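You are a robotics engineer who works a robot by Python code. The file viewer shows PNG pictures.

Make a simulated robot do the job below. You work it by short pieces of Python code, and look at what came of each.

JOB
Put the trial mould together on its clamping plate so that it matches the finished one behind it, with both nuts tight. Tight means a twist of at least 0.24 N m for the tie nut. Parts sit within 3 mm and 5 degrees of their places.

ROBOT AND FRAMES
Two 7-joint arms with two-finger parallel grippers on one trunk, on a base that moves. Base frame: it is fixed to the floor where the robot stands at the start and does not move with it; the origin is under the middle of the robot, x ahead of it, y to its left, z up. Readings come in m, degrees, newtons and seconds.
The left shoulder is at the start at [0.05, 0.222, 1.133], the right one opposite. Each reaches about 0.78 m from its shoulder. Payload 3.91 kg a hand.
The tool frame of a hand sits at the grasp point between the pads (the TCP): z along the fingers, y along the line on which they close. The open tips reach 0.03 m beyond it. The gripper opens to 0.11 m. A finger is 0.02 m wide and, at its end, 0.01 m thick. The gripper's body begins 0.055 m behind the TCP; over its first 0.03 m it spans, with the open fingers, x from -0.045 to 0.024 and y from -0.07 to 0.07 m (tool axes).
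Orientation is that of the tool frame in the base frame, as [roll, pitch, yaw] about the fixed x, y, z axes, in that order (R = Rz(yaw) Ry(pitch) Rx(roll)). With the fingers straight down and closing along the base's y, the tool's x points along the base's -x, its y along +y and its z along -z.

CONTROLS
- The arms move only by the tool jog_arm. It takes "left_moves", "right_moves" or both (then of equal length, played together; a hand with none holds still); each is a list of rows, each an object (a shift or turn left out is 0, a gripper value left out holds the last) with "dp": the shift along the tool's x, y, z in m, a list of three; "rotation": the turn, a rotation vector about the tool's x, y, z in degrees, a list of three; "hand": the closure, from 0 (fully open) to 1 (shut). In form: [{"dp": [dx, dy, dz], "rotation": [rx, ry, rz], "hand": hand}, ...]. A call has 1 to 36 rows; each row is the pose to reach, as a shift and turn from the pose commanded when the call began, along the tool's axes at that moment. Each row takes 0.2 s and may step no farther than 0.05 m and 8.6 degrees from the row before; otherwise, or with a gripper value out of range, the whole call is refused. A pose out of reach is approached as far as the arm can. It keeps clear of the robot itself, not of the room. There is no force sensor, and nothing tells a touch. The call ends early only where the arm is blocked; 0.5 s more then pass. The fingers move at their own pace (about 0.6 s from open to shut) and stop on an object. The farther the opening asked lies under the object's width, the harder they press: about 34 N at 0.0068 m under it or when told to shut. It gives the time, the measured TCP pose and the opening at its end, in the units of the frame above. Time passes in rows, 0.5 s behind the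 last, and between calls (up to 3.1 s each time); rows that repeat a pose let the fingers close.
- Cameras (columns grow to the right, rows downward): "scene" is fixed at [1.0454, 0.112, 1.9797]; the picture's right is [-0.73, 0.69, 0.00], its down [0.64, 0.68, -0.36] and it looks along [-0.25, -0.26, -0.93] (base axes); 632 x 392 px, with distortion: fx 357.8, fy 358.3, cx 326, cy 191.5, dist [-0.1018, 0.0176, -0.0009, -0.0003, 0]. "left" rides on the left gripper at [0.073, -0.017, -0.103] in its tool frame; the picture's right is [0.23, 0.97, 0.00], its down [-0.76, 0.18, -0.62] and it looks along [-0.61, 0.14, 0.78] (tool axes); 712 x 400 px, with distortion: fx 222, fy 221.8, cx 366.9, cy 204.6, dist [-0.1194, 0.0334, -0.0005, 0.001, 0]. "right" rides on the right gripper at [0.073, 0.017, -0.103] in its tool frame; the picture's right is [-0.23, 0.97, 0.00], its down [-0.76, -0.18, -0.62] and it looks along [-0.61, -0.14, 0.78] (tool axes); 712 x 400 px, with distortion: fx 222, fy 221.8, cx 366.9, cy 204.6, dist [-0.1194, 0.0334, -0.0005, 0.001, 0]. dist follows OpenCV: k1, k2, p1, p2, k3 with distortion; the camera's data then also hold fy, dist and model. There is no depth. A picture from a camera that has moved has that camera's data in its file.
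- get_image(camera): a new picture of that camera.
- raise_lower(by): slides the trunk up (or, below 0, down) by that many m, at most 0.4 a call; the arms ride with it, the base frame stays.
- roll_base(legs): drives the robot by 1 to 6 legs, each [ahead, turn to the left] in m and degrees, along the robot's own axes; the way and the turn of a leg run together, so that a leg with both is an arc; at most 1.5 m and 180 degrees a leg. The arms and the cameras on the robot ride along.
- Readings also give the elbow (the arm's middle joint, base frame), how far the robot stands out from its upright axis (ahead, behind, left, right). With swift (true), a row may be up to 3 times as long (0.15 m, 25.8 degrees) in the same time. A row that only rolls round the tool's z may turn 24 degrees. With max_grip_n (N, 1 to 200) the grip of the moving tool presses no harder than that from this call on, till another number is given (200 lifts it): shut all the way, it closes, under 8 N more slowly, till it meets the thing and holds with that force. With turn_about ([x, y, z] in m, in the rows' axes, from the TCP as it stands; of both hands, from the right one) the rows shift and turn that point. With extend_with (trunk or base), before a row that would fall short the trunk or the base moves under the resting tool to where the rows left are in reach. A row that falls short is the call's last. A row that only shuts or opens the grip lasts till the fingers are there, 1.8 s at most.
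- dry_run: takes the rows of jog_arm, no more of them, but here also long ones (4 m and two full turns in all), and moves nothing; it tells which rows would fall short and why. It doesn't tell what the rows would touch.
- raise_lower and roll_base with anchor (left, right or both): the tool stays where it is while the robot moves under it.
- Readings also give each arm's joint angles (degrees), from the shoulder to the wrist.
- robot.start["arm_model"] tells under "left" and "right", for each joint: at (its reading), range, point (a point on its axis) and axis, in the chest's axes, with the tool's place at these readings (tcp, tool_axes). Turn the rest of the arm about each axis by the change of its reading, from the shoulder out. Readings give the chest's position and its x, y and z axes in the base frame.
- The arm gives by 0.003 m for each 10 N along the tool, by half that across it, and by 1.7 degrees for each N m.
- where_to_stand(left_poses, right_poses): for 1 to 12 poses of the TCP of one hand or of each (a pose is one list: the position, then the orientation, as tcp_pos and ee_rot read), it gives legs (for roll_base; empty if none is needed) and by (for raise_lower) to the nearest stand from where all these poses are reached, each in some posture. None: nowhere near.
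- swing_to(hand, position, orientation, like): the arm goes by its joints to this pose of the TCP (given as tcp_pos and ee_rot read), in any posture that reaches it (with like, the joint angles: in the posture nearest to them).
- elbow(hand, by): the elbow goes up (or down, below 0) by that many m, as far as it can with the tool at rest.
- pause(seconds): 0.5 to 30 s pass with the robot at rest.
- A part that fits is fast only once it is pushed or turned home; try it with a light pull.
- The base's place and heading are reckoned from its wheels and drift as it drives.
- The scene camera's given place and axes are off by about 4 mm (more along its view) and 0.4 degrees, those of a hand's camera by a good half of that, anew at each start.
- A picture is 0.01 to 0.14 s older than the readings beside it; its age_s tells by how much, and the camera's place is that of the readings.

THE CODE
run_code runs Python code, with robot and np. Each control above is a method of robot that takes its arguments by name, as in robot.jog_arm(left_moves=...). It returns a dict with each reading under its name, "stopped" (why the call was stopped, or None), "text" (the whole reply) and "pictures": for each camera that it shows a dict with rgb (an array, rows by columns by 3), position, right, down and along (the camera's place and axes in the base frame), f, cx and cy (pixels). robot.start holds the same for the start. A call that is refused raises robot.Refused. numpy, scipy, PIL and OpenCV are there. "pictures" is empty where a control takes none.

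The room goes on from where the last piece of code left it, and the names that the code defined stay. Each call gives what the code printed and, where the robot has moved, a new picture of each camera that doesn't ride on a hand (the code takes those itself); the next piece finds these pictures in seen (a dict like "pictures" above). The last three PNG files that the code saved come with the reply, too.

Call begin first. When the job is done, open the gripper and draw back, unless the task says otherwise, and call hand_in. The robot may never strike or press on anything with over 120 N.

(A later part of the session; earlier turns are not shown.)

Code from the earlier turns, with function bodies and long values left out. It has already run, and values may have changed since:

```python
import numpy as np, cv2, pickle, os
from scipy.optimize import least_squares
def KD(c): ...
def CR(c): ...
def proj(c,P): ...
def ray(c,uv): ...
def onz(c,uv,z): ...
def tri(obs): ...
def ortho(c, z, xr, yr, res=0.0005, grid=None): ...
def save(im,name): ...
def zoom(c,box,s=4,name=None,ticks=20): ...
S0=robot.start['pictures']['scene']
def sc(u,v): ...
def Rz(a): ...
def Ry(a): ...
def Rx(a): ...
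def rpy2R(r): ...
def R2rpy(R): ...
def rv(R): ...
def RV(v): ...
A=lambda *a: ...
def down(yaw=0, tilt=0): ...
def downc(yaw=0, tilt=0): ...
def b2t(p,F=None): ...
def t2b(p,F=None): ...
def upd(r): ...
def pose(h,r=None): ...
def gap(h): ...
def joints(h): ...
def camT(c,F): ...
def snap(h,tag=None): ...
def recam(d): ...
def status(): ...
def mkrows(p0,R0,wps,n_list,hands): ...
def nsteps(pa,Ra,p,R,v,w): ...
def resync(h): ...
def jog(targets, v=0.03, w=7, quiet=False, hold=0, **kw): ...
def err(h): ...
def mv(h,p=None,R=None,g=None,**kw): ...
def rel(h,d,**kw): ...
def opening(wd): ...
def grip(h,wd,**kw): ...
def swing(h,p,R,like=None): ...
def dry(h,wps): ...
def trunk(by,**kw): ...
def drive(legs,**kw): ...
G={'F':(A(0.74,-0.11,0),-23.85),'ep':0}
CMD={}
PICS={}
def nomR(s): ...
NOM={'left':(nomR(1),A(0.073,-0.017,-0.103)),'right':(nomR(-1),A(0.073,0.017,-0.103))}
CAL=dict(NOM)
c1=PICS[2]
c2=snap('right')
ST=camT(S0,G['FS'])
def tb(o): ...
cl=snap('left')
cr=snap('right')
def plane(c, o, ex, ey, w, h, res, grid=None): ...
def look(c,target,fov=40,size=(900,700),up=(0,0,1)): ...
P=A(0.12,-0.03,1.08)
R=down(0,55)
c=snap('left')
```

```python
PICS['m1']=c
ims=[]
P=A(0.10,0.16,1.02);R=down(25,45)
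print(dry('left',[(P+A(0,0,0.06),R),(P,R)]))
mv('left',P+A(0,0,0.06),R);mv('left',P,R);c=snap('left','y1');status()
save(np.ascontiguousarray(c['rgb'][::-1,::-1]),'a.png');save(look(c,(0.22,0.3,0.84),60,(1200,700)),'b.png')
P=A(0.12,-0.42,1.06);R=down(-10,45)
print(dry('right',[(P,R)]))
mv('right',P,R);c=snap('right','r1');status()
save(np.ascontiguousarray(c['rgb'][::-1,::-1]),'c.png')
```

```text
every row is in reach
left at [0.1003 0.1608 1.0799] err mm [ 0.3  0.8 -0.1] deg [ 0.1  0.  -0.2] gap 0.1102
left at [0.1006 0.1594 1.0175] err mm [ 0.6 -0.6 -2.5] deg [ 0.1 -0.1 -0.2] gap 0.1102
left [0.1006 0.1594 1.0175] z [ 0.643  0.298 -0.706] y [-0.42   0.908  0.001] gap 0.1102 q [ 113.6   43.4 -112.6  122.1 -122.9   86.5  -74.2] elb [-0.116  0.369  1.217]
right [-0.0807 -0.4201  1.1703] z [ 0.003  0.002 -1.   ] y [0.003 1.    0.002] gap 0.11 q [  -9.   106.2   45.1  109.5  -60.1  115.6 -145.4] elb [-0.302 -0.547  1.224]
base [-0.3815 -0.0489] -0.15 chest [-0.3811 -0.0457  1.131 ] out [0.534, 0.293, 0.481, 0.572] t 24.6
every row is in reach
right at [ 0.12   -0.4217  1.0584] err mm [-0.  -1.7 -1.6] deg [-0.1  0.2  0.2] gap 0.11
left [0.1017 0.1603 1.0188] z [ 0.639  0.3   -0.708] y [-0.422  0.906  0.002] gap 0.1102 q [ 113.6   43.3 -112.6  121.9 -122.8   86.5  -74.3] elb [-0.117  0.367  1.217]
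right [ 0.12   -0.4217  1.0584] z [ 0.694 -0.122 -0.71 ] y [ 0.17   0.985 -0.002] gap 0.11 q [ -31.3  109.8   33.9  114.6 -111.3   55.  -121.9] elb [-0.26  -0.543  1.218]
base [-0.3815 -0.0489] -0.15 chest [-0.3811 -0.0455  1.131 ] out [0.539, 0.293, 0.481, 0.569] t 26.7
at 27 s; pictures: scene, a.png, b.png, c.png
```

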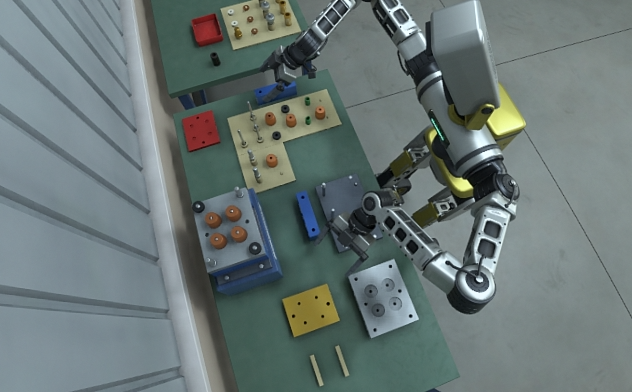

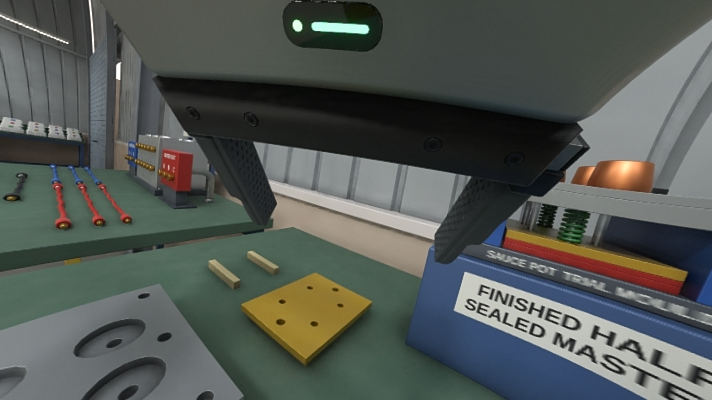

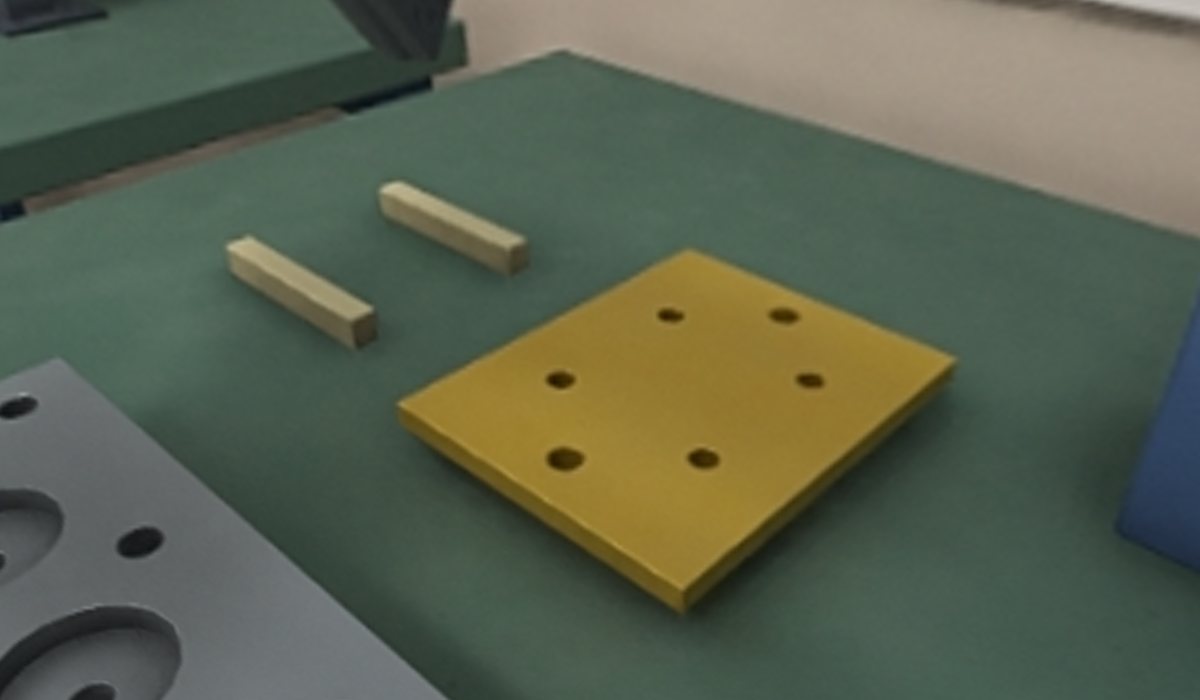

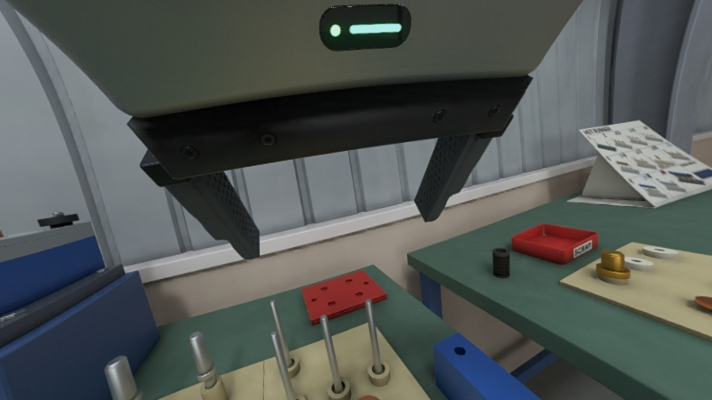

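```python
out=[];g0=None
for i in range(8):
    if i%2: upd(robot.pause(seconds=0.5))
    else: mv('left',quiet=True)
    c=snap('left');e=err('left')
    g=cv2.cvtColor(c['rgb'],cv2.COLOR_RGB2GRAY).astype(np.float32)[20:160,280:480]
    if g0 is None:g0=g
    sh=cv2.phaseCorrelate(g0,g)[0]
    print(e[0].round(1),e[1].round(2),((c['tp']-CMD['left'][0])*1000).round(1),rv(c['tR']@CMD['left'][1].T).round(2),np.round(sh,2),joints('left'),G['r']['chest position'],G['r']['time_s'])
print(G['r']['text'])
```

```text
[ 1.7  0.1 -1.1] [ 0.09  0.15 -0.01] [ 2.4  0.4 -0.9] [ 0.08  0.23 -0.03] [0. 0.] [ 113.6   43.3 -112.6  121.9 -122.8   86.5  -74.3] [0.373, 0.0022, 1.131] 26.9
[ 1.6  0.3 -1.1] [ 0.09  0.15 -0.01] [ 2.4  0.5 -0.9] [ 0.08  0.23 -0.02] [-0.14  0.02] [ 113.6   43.3 -112.6  121.9 -122.8   86.5  -74.3] [0.373, 0.0023, 1.131] 27.4
[ 1.6  0.3 -1.1] [ 0.09  0.15 -0.01] [ 2.4  0.5 -0.9] [ 0.08  0.23 -0.02] [-0.15 -0.01] [ 113.6   43.3 -112.6  121.9 -122.8   86.5  -74.3] [0.373, 0.0023, 1.131] 27.7
[ 1.6  0.3 -1.1] [ 0.09  0.15 -0.01] [ 2.4  0.5 -0.9] [ 0.08  0.23 -0.02] [-0.15  0.01] [ 113.6   43.3 -112.6  121.9 -122.8   86.5  -74.3] [0.373, 0.0023, 1.131] 28.2
[ 1.6  0.3 -1.1] [ 0.09  0.15 -0.01] [ 2.4  0.5 -0.9] [ 0.08  0.23 -0.02] [-0.11 -0.02] [ 113.6   43.3 -112.6  121.9 -122.8   86.5  -74.3] [0.373, 0.0023, 1.131] 28.5
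[ 1.6  0.3 -1.1] [ 0.09  0.15 -0.01] [ 2.4  0.5 -0.9] [ 0.08  0.23 -0.02] [-0.15 -0.04] [ 113.6   43.3 -112.6  121.9 -122.8   86.5  -74.3] [0.373, 0.0023, 1.131] 29.0
[ 1.6  0.2 -1.1] [ 0.09  0.15 -0.01] [ 2.4  0.5 -0.9] [ 0.08  0.23 -0.02] [-0.11  0.01] [ 113.6   43.3 -112.6  121.9 -122.8   86.5  -74.3] [0.373, 0.0023, 1.131] 29.3
[ 1.6  0.2 -1.1] [ 0.09  0.15 -0.01] [ 2.4  0.5 -0.9] [ 0.08  0.23 -0.02] [-0.11  0.01] [ 113.6   43.3 -112.6  121.9 -122.8   86.5  -74.3] [0.373, 0.0023, 1.131] 29.8
time_s: 29.8
left_tcp_pos: [0.8977, -0.0046, 1.0189]
left_ee_rot: [179.8, 44.9, -179.0]
left_finger_gap: 0.1102
left_joint angles: [113.6, 43.3, -112.6, 121.9, -122.8, 86.5, -74.3]
left_elbow: [0.7811, 0.2734, 1.2174]
right_tcp_pos: [0.6788, -0.5444, 1.0586]
right_ee_rot: [-179.9, 44.8, 146.6]
right_finger_gap: 0.11
right_joint angles: [-31.2, 109.6, 33.9, 114.7, -111.3, 55.0, -121.9]
right_elbow: [0.283, -0.501, 1.2174]
trunk travel left (down, up): [-0.375, 0.107]
robot x, y, heading: [0.3713, -0.0005, -24.0]
stands out: [0.539, 0.293, 0.481, 0.57]
chest position: [0.373, 0.0023, 1.131]
chest axes: [[0.9144, -0.4048, 0.0], [0.4048, 0.9144, 0.0], [0.0, 0.0, 1.0]]
at 30 s; pictures: scene
```

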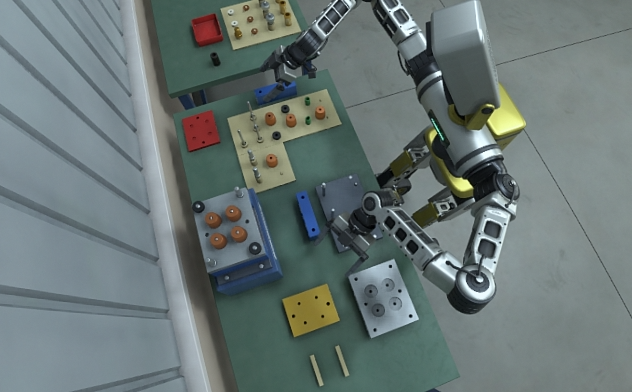

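```python
_snap=snap
def snap(h,tag=None):
    d=_snap(h,tag)
    if h!='scene':
        d['cmd']=CMD[h];d['rd']=pose(h);d['q']=joints(h)
    return d
jog({'left':(A(0.0,0.15,1.12),down(0,10),None),'right':(A(0.0,-0.36,1.14),down(0,10),None)})
drive([[0.07,0]]);status()
def aim(h,target,dist,R,px=(366,95)):
    # TCP so that target is seen at about pixel px from distance dist
    Rc,pc=CAL[h];d=A((px[0]-366.9)/222,(px[1]-204.6)/222,1);d/=np.linalg.norm(d)
    return A(target)-dist*(R@Rc.T@d)-R@pc
for yaw,tilt in[(0,0),(-45,0),(-90,0),(-135,0),(-170,0),(45,0)]:
    R=down(yaw,tilt);P=aim('left',(0,0,0.85),0.33,R);print(yaw,P,dry('left',[(P,R)]))
```

```text
left at [-0.0012  0.15    1.1205] err mm [-1.2  0.   0.5] deg [-0.3  0.  -0.5] gap 0.1102
right at [ 0.     -0.3594  1.1399] err mm [ 0.   0.6 -0.1] deg [-0.1 -0.1  0.4] gap 0.11
left [0.069  0.1494 1.1218] z [ 0.174 -0.005 -0.985] y [ 0.008  1.    -0.003] gap 0.1102 q [ 124.7   52.2  -95.2  115.7  -70.1   96.1 -116.5] elb [-0.097  0.402  1.243]
right [ 0.0685 -0.3599  1.1401] z [ 0.175 -0.001 -0.985] y [-0.004  1.    -0.002] gap 0.11 q [ -19.3  118.8   43.   110.7  -63.3   90.2 -142.2] elb [-0.199 -0.523  1.273]
base [-0.3133 -0.0447] 0.05 chest [-0.3124 -0.045   1.1344] out [0.415, 0.293, 0.507, 0.549] t 32.9
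0 [0.004  0.0022 1.0694] every row is in reach
-45 [ 0.0043 -0.0013  1.0694] every row is in reach
-90 [ 0.0022 -0.004   1.0694] every row is in reach
-135 [-0.0013 -0.0043  1.0694] left hand would fall short: row 1 (row 1: joint 6, 7 at its end (1 is at the shoulder); short by 0.067 m and 53.0 degrees; another posture of the arm reaches the last pose; with extend_with the robot looks for a place from which the rows are in reach)
-170 [-0.0035 -0.0028  1.0694] left hand would fall short: row 1 (row 1: joint 6, 7 at its end (1 is at the shoulder); short by 0.095 m and 93.0 degrees; another posture of the arm reaches the last pose; with extend_with the robot looks for a place from which the rows are in reach)
45 [0.0013 0.0043 1.0694] every row is in reach
at 33 s; pictures: scene
```

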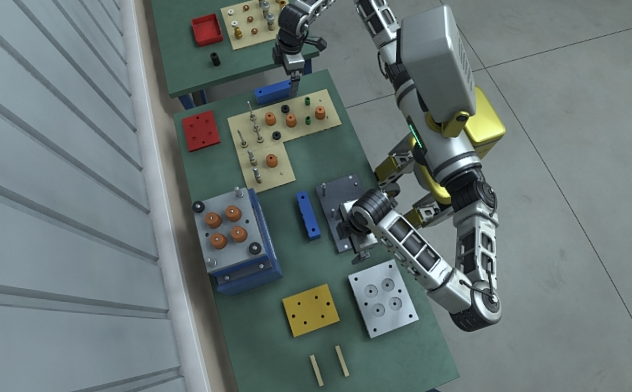

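```python
ids=[];T=(0.0,0.30,0.86)
for yaw,tilt,dist,px in[(0,0,0.30,(366,95)),(-30,15,0.26,(366,110)),(0,20,0.27,(366,130)),(45,0,0.25,(366,80)),(90,0,0.30,(366,120)),(135,0,0.25,(366,90)),(180,0,0.30,(366,110)),(225,0,0.25,(366,80)),(270,0,0.32,(366,130)),(180,-20,0.27,(366,110)),(90,-15,0.30,(480,70)),(20,0,0.28,(230,70))]:
    R=down(yaw,tilt);P=aim('left',T,dist,R,px)
    t=dry('left',[(P,R)])
    if 'every' not in t: print(yaw,P,t);continue
    mv('left',P,R);c=snap('left');ids.append(c['id'])
print(ids)
def sheet(ims,n=3):
    ims=list(ims)
    while len(ims)%n: ims.append(np.zeros_like(ims[0]))
    return np.vstack([np.hstack(ims[i:i+n]) for i in range(0,len(ims),n)])
save(sheet([ortho(PICS[i],0.86,(-0.11,0.11),(0.17,0.43),0.0006) for i in ids],4),'a.png')
save(PICS[ids[1]]['rgb'],'b.png')
idsL=ids
```

```text
left at [0.0086 0.3042 1.048 ] err mm [-1.6  0.7 -2.1] deg [-0.2 -0.   0.1] gap 0.1102
-30 [-0.0279  0.3186  1.0037] left hand would fall short: row 1 (row 1: joint 7 at its end (1 is at the shoulder); short by 0.008 m and 5.0 degrees; another posture of the arm reaches the last pose; with extend_with the robot looks for a place from which the rows are in reach)
0 [-0.0679  0.2971  0.9956] left hand would fall short: row 1 (row 1: joint 4 at its end (1 is at the shoulder); short by 0.03 m and 6.0 degrees; the last pose is in reach with the trunk moved by -0.1 m; with extend_with the robot looks for a place from which the rows are in reach)
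left at [0.0159 0.3315 1.0026] err mm [-1.5  1.8 -1.1] deg [ 0.  -0.3  0.1] gap 0.1102
left at [0.0016 0.2835 1.044 ] err mm [-1.  -0.1  1.3] deg [-0.  -0.   0.4] gap 0.1102
left at [-0.0233  0.3134  1.0009] err mm [-0.9  0.5 -1.2] deg [ 0.  -0.1  0.1] gap 0.1102
left at [0.0063 0.3002 1.0452] err mm [ 0.7  0.  -0.8] deg [ 0.2 -0.1  0.3] gap 0.1102
left at [-0.0178  0.2715  1.0026] err mm [-0.3  1.2 -1.1] deg [-0.1 -0.   0.2] gap 0.1102
left at [-0.0063  0.3345  1.0567] err mm [ 0.3  0.3 -0.9] deg [ 0.1 -0.  -0. ] gap 0.1102
180 [-0.0559  0.2984  1.0069] left hand would fall short: row 1 (row 1: joint 4 at its end (1 is at the shoulder); short by 0.023 m and 25.0 degrees; the last pose is in reach with the trunk moved by -0.1 m; with extend_with the robot looks for a place from which the rows are in reach)
left at [0.1069 0.4093 1.0059] err mm [-0.8  2.1 -1.1] deg [-0.  -0.2 -0.1] gap 0.1102
left at [-0.035   0.4316  1.0022] err mm [ 0.1 -1.4 -0.4] deg [ 0.1  0.  -0. ] gap 0.1102
[18, 19, 20, 21, 22, 23, 24, 25, 26]
at 54 s; pictures: scene, a.png, b.png
```

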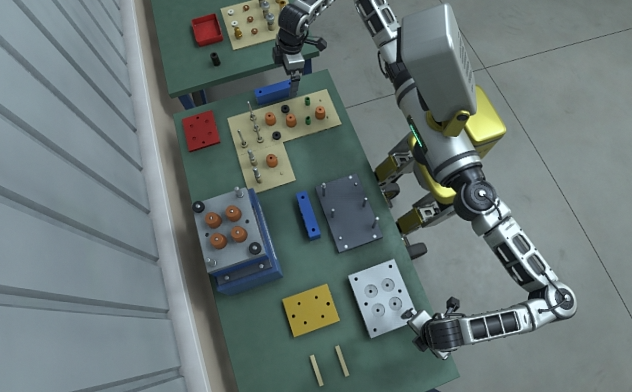

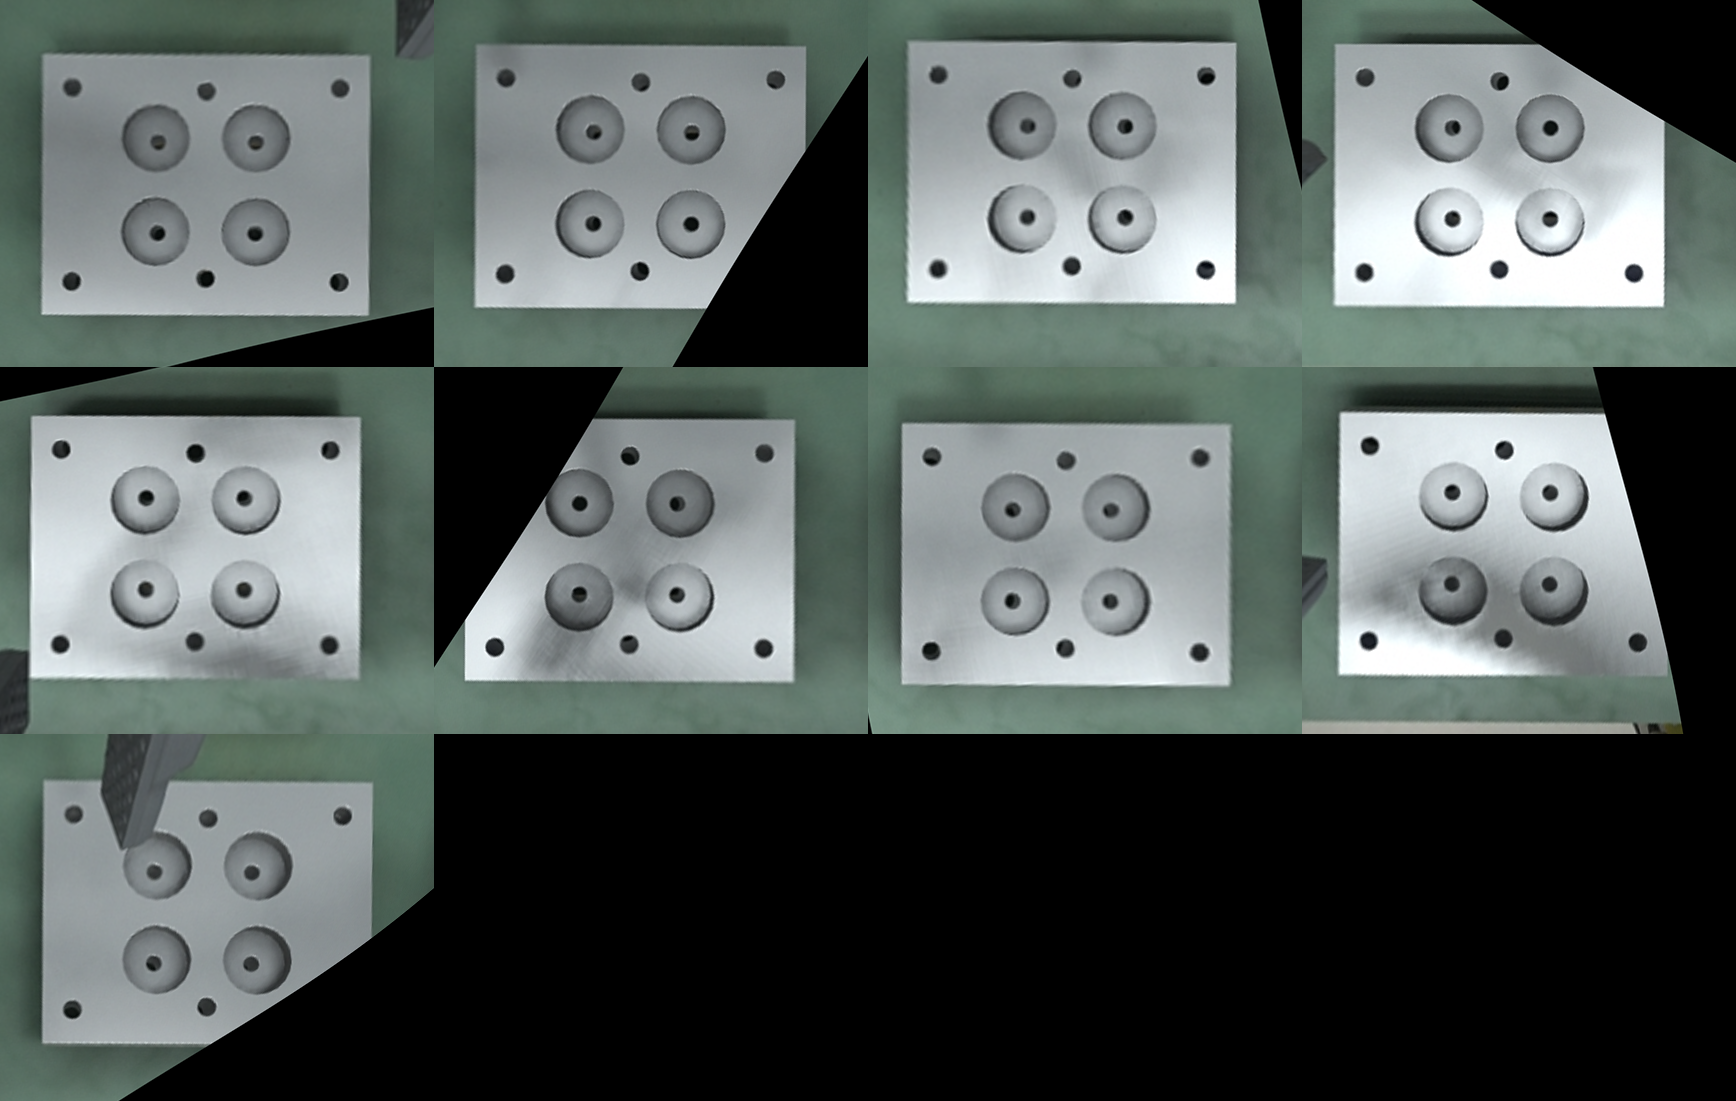

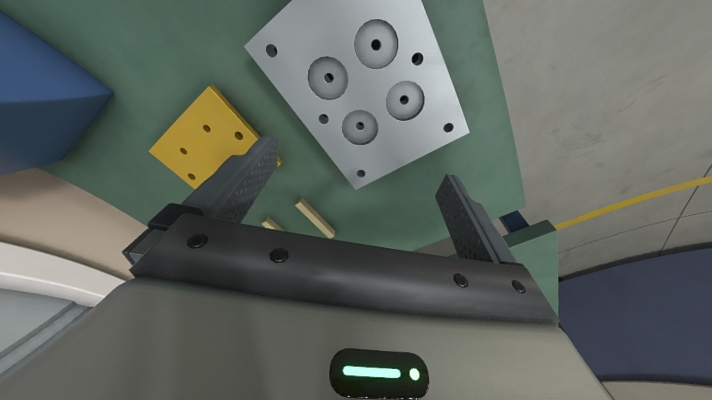

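```python
lib3='''
from scipy.ndimage import map_coordinates,gaussian_filter1d
def samp(c,P,ch=None):
    uv=proj(c,P.reshape(-1,3))
    im=c['rgb'].astype(np.float32)
    g=im.mean(2) if ch is None else im@A(ch).astype(np.float32)
    v=map_coordinates(g,[uv[:,1],uv[:,0]],order=3,cval=np.nan,mode='constant')
    return v.reshape(P.shape[:-1])
def circ(c,P,r,pol=1,search=0.006,ch=None,dr=0.0018,arc=None,fixr=False):
    # circle in horizontal plane through P; pol=+1: brighter outside; 0: either
    P=A(P).copy()
    if search>0:
        res=0.0003;n=int((search+r+0.003)/res);a=np.arange(-n,n+1)*res
        X,Y=np.meshgrid(a,a,indexing='ij');g=samp(c,P+np.stack([X,Y,0*X],-1),ch)
        if np.isnan(g).mean()>0.4: return None
        g=np.nan_to_num(g,nan=np.nanmedian(g)).astype(np.float32);g=cv2.GaussianBlur(g,(0,0),1.5)
        gx,gy=np.gradient(g);m=int(search/res);sc=np.zeros((2*m+1,2*m+1))
        for t in np.linspace(0,2*np.pi,48,endpoint=False):
            i=n+int(round(r*np.cos(t)/res));j=n+int(round(r*np.sin(t)/res))
            d=gx[i-m:i+m+1,j-m:j+m+1]*np.cos(t)+gy[i-m:i+m+1,j-m:j+m+1]*np.sin(t)
            d=np.abs(d) if pol==0 else d*pol
            sc+=np.sign(d)*np.sqrt(np.abs(d))
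        i,j=np.unravel_index(sc.argmax(),sc.shape);P[:2]+=(A(i,j)-m)*res
    th=np.linspace(0,2*np.pi,60,endpoint=False) if arc is None else np.radians(np.linspace(arc[0],arc[1],40))
    U=np.stack([np.cos(th),np.sin(th),0*th],1)
    for it in range(2):
        rs=np.linspace(r-dr,r+dr,41);v=samp(c,P+U[:,None]*rs[None,:,None],ch)
        ok=~np.isnan(v).any(1)
        if ok.mean()<0.75: return None
        d=gaussian_filter1d(np.nan_to_num(v),2,axis=1,order=1,mode='nearest');d=np.abs(d) if pol==0 else d*pol
        k=d.argmax(1);ok&=(k>1)&(k<39)
        if ok.mean()<0.5: return None
        E=(P+U*rs[k][:,None])[ok,:2];r0=r
        f=least_squares(lambda x:(np.linalg.norm(E-x[:2]/1e3,axis=1)-(r0 if fixr else x[2]/1e3))*1e3,[P[0]*1e3,P[1]*1e3,r*1e3],loss='cauchy',f_scale=0.2)
        P[:2]=f.x[:2]/1e3;r=f.x[2]/1e3
    return dict(P=P,r=r,uv=proj(c,P)[0],res=float(np.median(np.abs(f.fun))),con=float(np.median(d.max(1))/(rs[1]-rs[0])/1e3))
def prior(c,w=(1/3,1/3,1/3)):
    p=w[0]*c['tp']+w[1]*c['rd'][0]+w[2]*c['cmd'][0]
    R=RV(w[1]*rv(c['rd'][1]@c['tR'].T)+w[2]*rv(c['cmd'][1]@c['tR'].T))@c['tR']
    return p,R
def withpose(c,p,R,cal=None):
    d=dict(c);Rc,pc=cal or CAL[c['h']]
    d['position']=p+R@pc;d['right'],d['down'],d['along']=Rc@R.T;d['p']=p;d['R']=R
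    return d
def BA(obs,pts,calh=(),sp=0.0007,sr=0.12,fixed={},w=(1/3,1/3,1/3),spx=0.3):
    ids=sorted({o[0] for o in obs});names=[k for k in pts if any(o[1]==k for o in obs) and k not in fixed]
    pr={i:prior(PICS[i],w) for i in ids};by={i:[o for o in obs if o[0]==i] for i in ids}
    def unpack(x):
        cal=dict(CAL);k=0
        for h in calh: cal[h]=(RV(x[k+3:k+6])@NOM[h][0],NOM[h][1]+x[k:k+3]/1e3);k+=6
        cams={}
        for i in ids:
            cams[i]=withpose(PICS[i],pr[i][0]+x[k:k+3]/1e3,RV(x[k+3:k+6])@pr[i][1],cal[PICS[i]['h']]);k+=6
        Pt=dict(fixed)
        for n in names: Pt[n]=A(pts[n])+x[k:k+3]/1e3;k+=3
        return cal,cams,Pt
    def fun(x):
        cal,cams,Pt=unpack(x);r=[];k=0
        for h in calh: r+=[x[k:k+3]/2.0,x[k+3:k+6]/0.25];k+=6
        for i in ids: r+=[x[k:k+3]/(sp*1e3),x[k+3:k+6]/sr];k+=6
        r.append(x[k:]/50)
        for i in ids:
            e=(proj(cams[i],[Pt[o[1]] for o in by[i]])-A([o[2] for o in by[i]])).ravel()/spx
            r.append(np.sign(e)*np.sqrt(2*4*(np.sqrt(1+e*e/4)-1)))
        return np.concatenate(r)
    f=least_squares(fun,np.zeros(6*len(calh)+6*len(ids)+3*len(names)))
    cal,cams,Pt=unpack(f.x)
    e=np.concatenate([np.linalg.norm(proj(cams[i],[Pt[o[1]] for o in by[i]])-A([o[2] for o in by[i]]),axis=1) for i in ids])
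    cov=np.linalg.inv(f.jac.T@f.jac)
    print('BA px median %.2f max %.2f cost %.1f'%(np.median(e),e.max(),f.cost))
    for j,h in enumerate(calh): print(h,f.x[6*j:6*j+6].round(2),'+-',np.sqrt(np.diag(cov))[6*j:6*j+6].round(2))
    return cal,cams,Pt
'''
open('lib3.py','w').write(lib3); exec(lib3)
def o2t(px,py): return A(0.11-py*0.0006,0.43-px*0.0006,0.86)
pts={'c%d'%k:o2t(*p) for k,p in enumerate([(72,88),(206,91),(340,88),(72,282),(206,279),(339,282)])}
pts.update({'k%d'%k:o2t(*p) for k,p in enumerate([(156,138),(256,138),(156,232),(256,232)])})
obs=[]
for i in idsL:
    c=PICS[i];s=''
    for n,P in pts.items():
        f=circ(c,P,0.0056 if n[0]=='c' else 0.0205,1,0.012)
        if f and f['res']<0.2: obs.append((i,n,f['uv']));s+=' %s r%.1f'%(n,f['r']*1e3)
    print(i,s)
cal,cams,Pt=BA([o for o in obs if o[1][0]=='c'],pts,['left'])
for n in Pt: print(n,Pt[n])
for i in idsL:
    c=PICS[i];d=cams[i]
    print(i,'cam',((c['tp']-d['p'])*1e3).round(1),'rd',((c['rd'][0]-d['p'])*1e3).round(1),'cmd',((c['cmd'][0]-d['p'])*1e3).round(1),'| rot',rv(c['tR']@d['R'].T).round(2),rv(c['rd'][1]@d['R'].T).round(2),rv(c['cmd'][1]@d['R'].T).round(2))
```

```text
18  c0 r5.4 c1 r5.3 c2 r5.3 c3 r5.5 c4 r5.4 c5 r5.5 k0 r20.3 k1 r20.3 k2 r20.4 k3 r20.4
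19  c0 r5.4 c1 r5.5 c2 r5.5 c3 r5.5 c4 r5.5 k0 r20.5 k1 r20.5 k2 r20.6 k3 r20.7
20  c0 r5.3 c1 r5.3 c2 r5.4 c3 r5.2 c4 r5.4 c5 r5.5 k0 r20.5 k1 r20.4 k2 r20.6 k3 r20.6
21  c0 r5.5 c1 r5.5 c3 r5.4 c4 r5.4 c5 r5.4 k0 r20.5 k1 r20.5 k2 r20.6 k3 r20.7
22  c0 r5.5 c1 r5.5 c2 r5.4 c3 r5.4 c4 r5.4 c5 r5.3 k0 r20.6 k1 r20.6 k2 r20.7 k3 r20.7
23  c1 r5.5 c2 r5.5 c3 r5.6 c4 r5.5 c5 r5.5 k0 r20.5 k1 r20.5 k2 r20.5 k3 r20.7
24  c0 r5.4 c1 r5.4 c2 r5.3 c3 r5.5 c4 r5.4 c5 r5.5 k0 r20.5 k1 r20.3 k2 r20.5 k3 r20.5
25  c0 r5.4 c1 r5.5 c3 r5.4 c4 r5.5 c5 r5.5 k0 r20.6 k1 r20.6 k2 r20.5 k3 r20.6
26  c0 r5.3 c1 r5.4 c2 r5.4 c3 r5.5 c4 r5.6 k0 r20.4 k1 r20.4 k2 r20.5 k3 r20.4
BA px median 0.07 max 0.16 cost 6.1
left [-1.17  3.12  0.97  0.05 -0.09  0.03] +- [0.66 0.63 1.81 0.13 0.14 0.17]
c0 [0.0599 0.3888 0.8609]
c1 [0.0575 0.3088 0.8609]
c2 [0.0591 0.2288 0.8608]
c3 [-0.0562  0.3894  0.861 ]
c4 [-0.0546  0.3094  0.861 ]
c5 [-0.0569  0.2293  0.861 ]
18 cam [-0.9  1.4 -0.8] rd [-0.9 -0.5 -1.2] cmd [ 0.7 -1.2  0.8] | rot [-0.07  0.06  0.11] [-0.07  0.02 -0.  ] [ 0.13  0.02 -0.15]
19 cam [0.6 0.4 0.8] rd [-1.9  0.6 -0.6] cmd [-0.3 -1.2  0.5] | rot [-0.03 -0.08  0.07] [ 0.02 -0.04 -0.  ] [ 0.02  0.25 -0.15]
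20 cam [ 1.3 -0.3 -0.6] rd [-0.5 -0.4  0.6] cmd [ 0.5 -0.2 -0.7] | rot [-0.03 -0.14  0.2 ] [-0.05  0.    0.03] [-0.05  0.   -0.32]
21 cam [0.2 0.6 0.3] rd [-0.2  0.1 -0.8] cmd [ 0.7 -0.4  0.4] | rot [ 0.03 -0.09  0.19] [-0.   -0.05 -0.01] [-0.    0.1  -0.06]
22 cam [-0.2  0.5  0.6] rd [ 0.1 -0.1 -0.6] cmd [-0.5 -0.1  0.2] | rot [-0.01 -0.02  0.14] [ 0.12 -0.01  0.02] [-0.08  0.09 -0.23]
23 cam [0.5 0.7 0.3] rd [-0.2  0.  -1.1] cmd [ 0.1 -1.2  0. ] | rot [-0.03 -0.03  0.07] [-0.07 -0.    0.09] [ 0.07 -0.   -0.06]
24 cam [-0.1  1.4  0. ] rd [ 0.2 -0.5 -0.4] cmd [-0.1 -0.9  0.4] | rot [0.11 0.07 0.1 ] [-0.03 -0.04 -0.06] [-0.13 -0.04 -0.01]
25 cam [-0.3  1.3  0.3] rd [-0.6  1.1 -0.1] cmd [ 0.3 -0.9  1. ] | rot [ 0.02 -0.08 -0.01] [ 0.01  0.03 -0.04] [0.01 0.22 0.06]
26 cam [0.8 1.1 0.2] rd [ 0.4 -1.4 -0.1] cmd [0.2 0.  0.3] | rot [0.02 0.   0.02] [ 0.02 -0.07 -0.06] [-0.07 -0.1  -0.01]
at 54 s; pictures: none, as the robot has not moved
```

```python
def prior(c,w=None):
    w=w or c.get('w',(1/3,1/3,1/3))
    p=w[0]*c['tp']+w[1]*c['rd'][0]+w[2]*c['cmd'][0]
    wr=(0.3,0.6,0.1) if w[2]>0 else (0.35,0.65,0)
    R=RV(wr[1]*rv(c['rd'][1]@c['tR'].T)+wr[2]*rv(c['cmd'][1]@c['tR'].T))@c['tR']
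    return p,R
def best(i):
    c=PICS[i] if not isinstance(i,dict) else i
    return withpose(c,*prior(c))
def snap(h,tag=None,free=True):
    d=_snap(h,tag)
    if h!='scene':
        d['cmd']=CMD[h];d['rd']=pose(h);d['q']=joints(h)
        d['w']=(1/3,1/3,1/3) if free else (0.5,0.5,0)
        d.update(best(d))
    return d
CAL['left']=cal['left'];CORE0=Pt
mv('left',A(0.02,0.30,1.08),down(0))
ids=[];T=(0.08,-0.42,0.86)
for yaw,tilt,dist,px in[(0,0,0.30,(366,95)),(20,15,0.29,(366,110)),(-45,0,0.28,(366,80)),(-90,0,0.30,(366,120)),(-135,0,0.28,(366,90)),(-180,0,0.30,(366,110)),(-225,0,0.28,(366,80)),(-270,0,0.32,(366,130)),(-180,-20,0.30,(366,110)),(-90,-15,0.32,(480,70)),(-20,0,0.32,(230,70)),(0,20,0.3,(366,120))]:
    R=down(yaw,tilt);P=aim('right',T,dist,R,px)
    t=dry('right',[(P,R)])
    if 'every' not in t or P[2]<1.01: print(yaw,P,t);continue
    mv('right',P,R);c=snap('right');ids.append(c['id'])
print(ids);idsR=ids
save(sheet([ortho(PICS[i],0.86,(-0.11,0.33),(-0.6,-0.17),0.001) for i in ids],4),'a.png')
save(ortho(PICS[ids[0]],0.86,(-0.11,0.33),(-0.6,-0.17),0.0004,grid=0.05),'b.png')
```

```text
left at [0.0196 0.301  1.0809] err mm [-0.4  1.   0.9] deg [0.3 0.1 0.3] gap 0.1102
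right at [ 0.0907 -0.4226  1.0506] err mm [-0.  -1.2  0.5] deg [-0.1  0.  -0.1] gap 0.11
right at [ 0.0354 -0.4349  1.0305] err mm [ 1.1 -0.1  0.8] deg [-0.1 -0.2  0.1] gap 0.11
right at [ 0.0965 -0.4429  1.0333] err mm [0.1 1.7 0. ] deg [-0.1 -0.3 -0.2] gap 0.11
right at [ 0.0842 -0.4041  1.0432] err mm [-0.7  0.   0.5] deg [-0.1 -0.2 -0. ] gap 0.11
right at [ 0.0616 -0.4321  1.0315] err mm [-2.  -0.7 -0. ] deg [-0.1 -0.2 -0.3] gap 0.11
right at [ 0.0854 -0.4223  1.0455] err mm [ 0.3 -0.1 -0.5] deg [-0.2 -0.   0. ] gap 0.11
right at [ 0.0644 -0.3957  1.0338] err mm [ 0.8 -0.2  0.5] deg [ 0.3 -0.1 -0.1] gap 0.11
right at [ 0.0707 -0.4543  1.0578] err mm [-0.2 -0.7  0.2] deg [ 0.1 -0.2 -0.1] gap 0.11
right at [ 0.0219 -0.4205  1.0361] err mm [ 0.7  1.8 -0.4] deg [-0.1 -0.2  0.1] gap 0.11
right at [-0.0533 -0.4758  1.041 ] err mm [-0.4 -0.   1.4] deg [ 0.  -0.1  0. ] gap 0.11
right at [ 0.1932 -0.3152  1.0391] err mm [-0.5  0.7  1.4] deg [-0.   0.2  0.2] gap 0.11
right at [ 0.0024 -0.4147  1.0276] err mm [-0.2  0.4  1.4] deg [-0.2 -0.   0.1] gap 0.11
[27, 28, 29, 30, 31, 32, 33, 34, 35, 36, 37, 38]
at 82 s; pictures: scene, a.png, b.png
```

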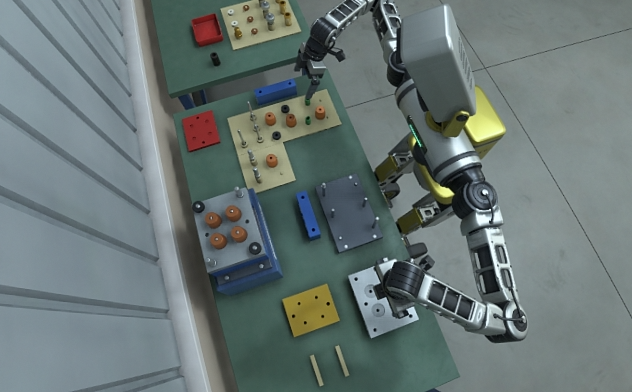

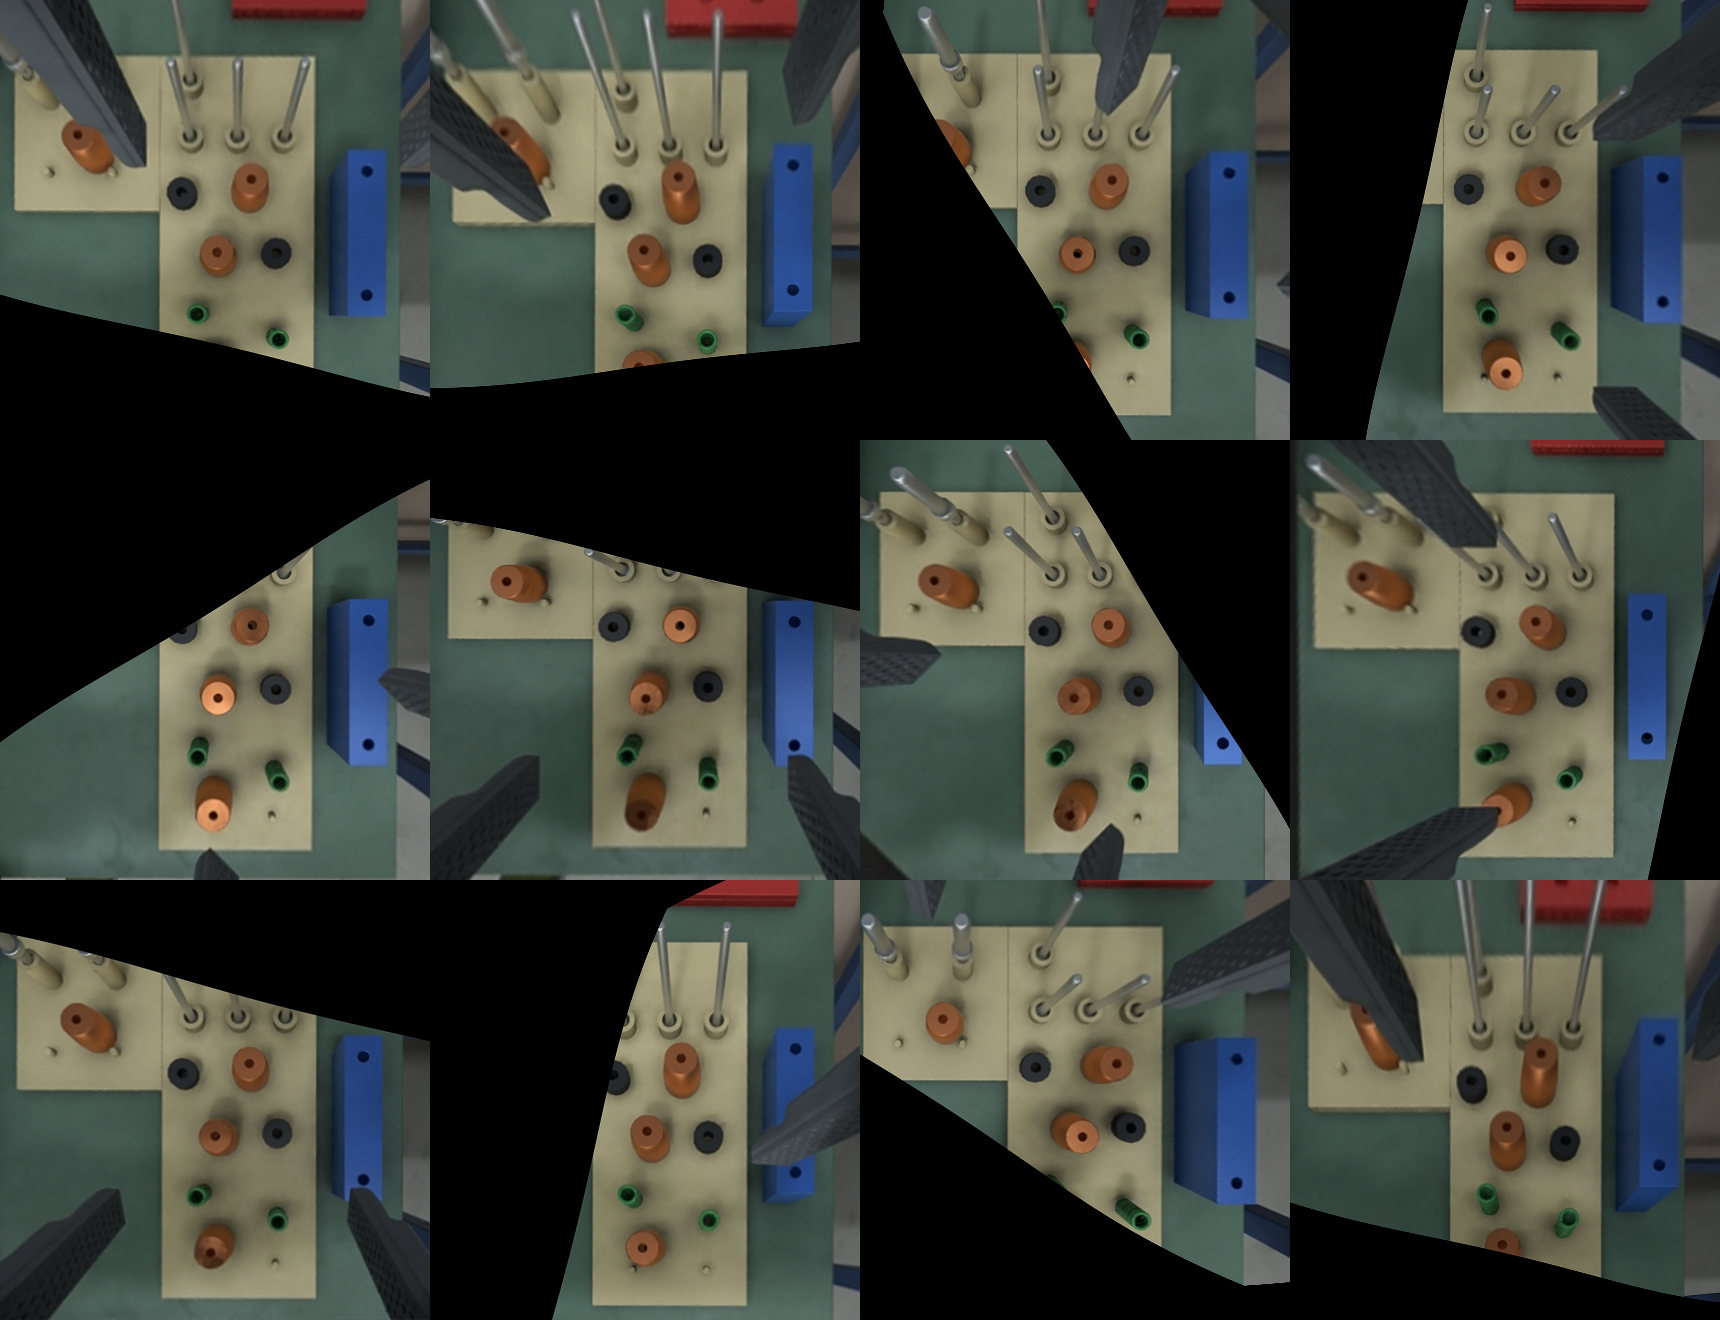

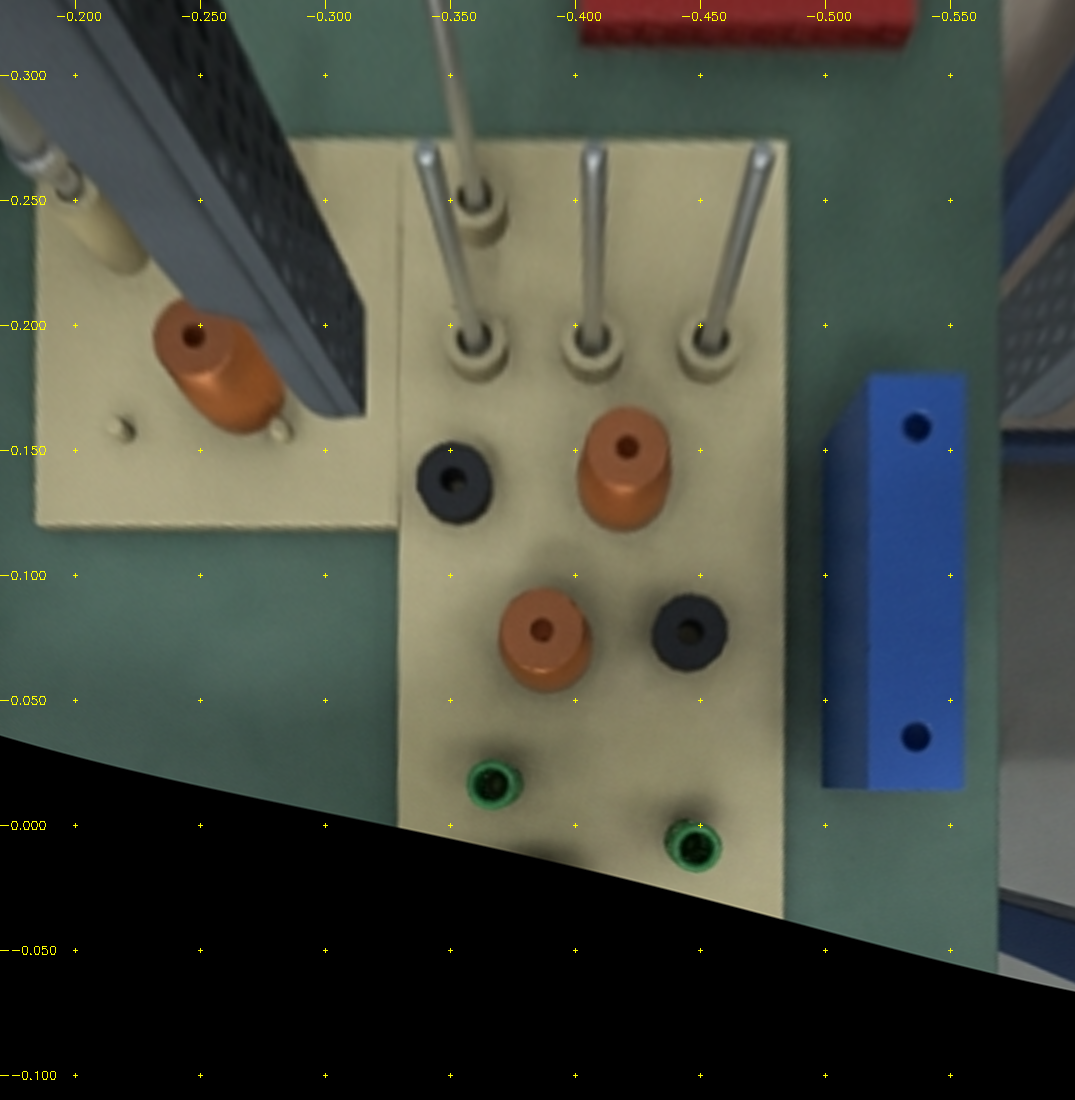

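```python
def tile(i,x,y): return (PICS[i],proj(PICS[i],(0.33-y*0.001,-0.17-x*0.001,0.86))[0])
man={'bf':[(27,367,171),(30,372,177),(34,357,174),(38,369,159)],'bn':[(27,366,295),(30,372,301),(34,357,298),(38,369,285)],
'cA':[(27,251,180),(30,254,183),(34,246,182),(38,251,173)],'cB':[(27,217,253),(30,220,256),(34,211,254),(38,216,247)],'cC':[(30,215,373),(38,212,364),(31,213,375),(36,212,368)],
'cD':[(27,77,134),(34,72,137),(37,83,139)],'n1':[(27,181,191),(30,178,188),(34,189,192),(38,182,203)],'n2':[(27,276,253),(30,272,248),(34,281,252),(38,275,263)],
's1':[(27,197,314),(30,198,314),(34,195,315),(38,197,312)],'s2':[(27,278,339),(30,281,341),(34,277,340),(38,279,337)]}
pts={}
for n,o in man.items():
    pts[n],e=tri([tile(*a) for a in o]);print(n,pts[n],e)
for it in range(2):
    obs=[]
    for i in idsR:
        c=best(i) if it==0 else cams[i];s=''
        for n,P in pts.items():
            if n[0] in 'ns':continue
            f=circ(c,P,0.0055 if n[0]=='b' else 0.0045,1,0.005 if it==0 else 0.001)
            if f and f['res']<0.15 and f['con']>6: obs.append((i,n,f['uv']));s+=' %s r%.1f'%(n,f['r']*1e3)
        if it:print(i,s)
    cal,cams,Pt=BA(obs,pts,['right']);pts.update(Pt);CAL['right']=cal['right']
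for n in Pt: print(n,Pt[n])
for i in cams:
    c=PICS[i];d=cams[i]
    print(i,'cam',((c['tp']-d['p'])*1e3).round(1),'rd',((c['rd'][0]-d['p'])*1e3).round(1),'cmd',((c['cmd'][0]-d['p'])*1e3).round(1))
camsR=cams;TR=pts
```

```text
bf [ 0.1493 -0.5275  0.8796] [0.43, 0.11, 0.56, 0.28]
bn [ 0.0336 -0.5274  0.8793] [0.26, 0.27, 0.49, 0.43]
cA [ 0.1449 -0.4202  0.8713] [0.16, 0.3, 0.28, 0.18]
cB [ 0.0749 -0.3871  0.8714] [0.5, 0.51, 0.44, 0.64]
cC [-0.0376 -0.3832  0.8713] [0.36, 0.75, 0.25, 0.7]
cD [ 0.1879 -0.2539  0.8728] [0.23, 0.39, 0.38]
n1 [ 0.1444 -0.3486  0.8424] [1.3, 0.44, 0.87, 0.27]
n2 [ 0.0799 -0.448   0.8433] [0.42, 0.75, 0.98, 0.78]
s1 [ 0.0162 -0.3674  0.8636] [0.18, 0.75, 0.54, 0.07]
s2 [-0.0088 -0.4481  0.8651] [0.83, 0.52, 0.26, 0.25]
BA px median 0.08 max 0.15 cost 6.6
right [ 0.73 -0.34  1.14 -0.03 -0.   -0.04] +- [0.6  0.49 1.4  0.11 0.12 0.14]
27  bf r5.2 bn r5.4 cA r4.4 cB r4.5 cD r4.3
28  bf r5.3 bn r5.4 cA r4.3 cB r4.3 cD r4.0
29  bf r5.3 bn r5.4 cA r4.4 cB r4.5
30  bn r5.1 cA r4.5 cB r4.4 cC r4.4
31  bf r5.4 bn r5.4 cA r4.5 cB r4.4 cC r4.2
32  bf r5.5 bn r5.4 cA r4.4 cB r4.3 cD r4.5
33  bn r5.6 cA r4.5 cB r4.4 cC r4.4 cD r4.2
34  bf r5.4 bn r5.5 cA r4.4 cB r4.2 cC r4.5
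35  bf r5.4 bn r5.4 cA r4.5 cB r4.5 cC r4.3 cD r4.4
36  bf r5.3 bn r5.4 cA r4.5 cB r4.5 cC r4.4
37  bf r5.2 bn r5.4 cA r4.4 cB r4.4 cD r4.5
38  bf r5.0 bn r5.4 cA r4.2 cB r4.4 cC r4.6
BA px median 0.08 max 0.15 cost 6.6
right [ 0.74 -0.34  1.15 -0.03 -0.   -0.04] +- [0.6  0.49 1.4  0.11 0.12 0.14]
bf [ 0.1492 -0.5277  0.8774]
bn [ 0.0333 -0.5276  0.8773]
cA [ 0.1453 -0.4199  0.8692]
cB [ 0.075  -0.3869  0.8693]
cC [-0.0377 -0.3825  0.8695]
cD [ 0.1882 -0.2528  0.8693]
27 cam [ 0.2 -0.   1.4] rd [-0.  -1.2 -0.1] cmd [-0.   0.  -0.6]
28 cam [ 0.2  1.1 -0.1] rd [-0.1 -0.1 -0.6] cmd [-1.2 -0.1 -1.3]
29 cam [0.7 1.8 0.7] rd [0.4 0.4 0.1] cmd [ 0.3 -1.3  0.1]
30 cam [1.1 1.2 0.5] rd [-0.8 -0.6  0.5] cmd [-0.2 -0.6 -0.1]
31 cam [0.5 1.7 0.3] rd [-1.5 -1.3 -0.2] cmd [ 0.5 -0.6 -0.2]
32 cam [1.1 1.  0.7] rd [ 0.4 -0.6 -1.1] cmd [ 0.1 -0.6 -0.6]
33 cam [-0.9  0.4  0.6] rd [-0.1 -0.7  0.2] cmd [-0.9 -0.4 -0.3]
34 cam [0.9 1.1 1. ] rd [-0.2 -0.7 -0.5] cmd [ 0.   0.  -0.7]
35 cam [0.2 1.3 1.1] rd [ 0.2  1.  -1.2] cmd [-0.6 -0.8 -0.7]
36 cam [-0.2  0.8  1.5] rd [-0.1 -0.5  0.1] cmd [ 0.2 -0.5 -1.2]
37 cam [-0.5 -0.1  1. ] rd [-0.1 -0.1  0.6] cmd [ 0.4 -0.8 -0.8]
38 cam [-0.3  0.9  0.7] rd [ 0.1 -0.4  0.2] cmd [ 0.2 -0.8 -1.1]
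at 82 s; pictures: none, as the robot has not moved
```

```python
def tour(h,T,views,zmin=1.0):
    ids=[]
    for yaw,tilt,dist,px in views:
        R=down(yaw,tilt);P=aim(h,T,dist,R,px)
        t=dry(h,[(P,R)])
        if 'every' not in t or P[2]<zmin: print(yaw,P,t[:130]);continue
        mv(h,P,R,quiet=True);ids.append(snap(h)['id'])
    print(ids);return ids
T=(0.02,0.015,0.86)
mv('right',A(0.03,-0.3,1.07),down(0))
iR=tour('right',T,[(20,0,0.3,(366,95)),(0,20,0.28,(366,120)),(-60,0,0.29,(366,100)),(-120,0,0.29,(366,100)),(-180,0,0.29,(366,100)),(-270,-15,0.29,(366,110)),(-180,10,0.3,(366,100)),(-60,10,0.3,(366,100))])
mv('right',A(0.03,-0.35,1.10),down(0))
iL=tour('left',T,[(0,0,0.3,(366,95)),(-30,20,0.28,(366,120)),(60,0,0.29,(366,100)),(120,0,0.29,(366,100)),(180,0,0.29,(366,100)),(270,-15,0.29,(366,110)),(180,10,0.3,(366,100)),(60,10,0.3,(366,100))])
mv('left',A(0.03,0.28,1.10),down(0))
save(sheet([ortho(PICS[i],0.84,(-0.11,0.18),(-0.16,0.18),0.0008) for i in iR+iL],4),'a.png')
save(PICS[iR[1]]['rgb'],'b.png')
```

```text
right at [ 0.0311 -0.2986  1.0713] err mm [1.1 1.4 1.3] deg [-0.2 -0.3 -0.1] gap 0.11
[39, 40, 41, 42, 43, 44, 45, 46]
right at [ 0.0294 -0.349   1.1001] err mm [-0.6  1.   0.1] deg [ 0.   0.  -0.2] gap 0.11
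-30 [-0.0407  0.0445  1.0106] left hand would fall short: row 1 (row 1: joint 4 at its end (1 is at the shoulder); short by 0.012 m and 5.0 degrees; the last po
[47, 48, 49, 50, 51, 52, 53]
left at [0.031  0.2817 1.0965] err mm [ 1.   1.7 -3.5] deg [-0.3 -0.2  0. ] gap 0.1102
at 129 s; pictures: scene, a.png, b.png
```

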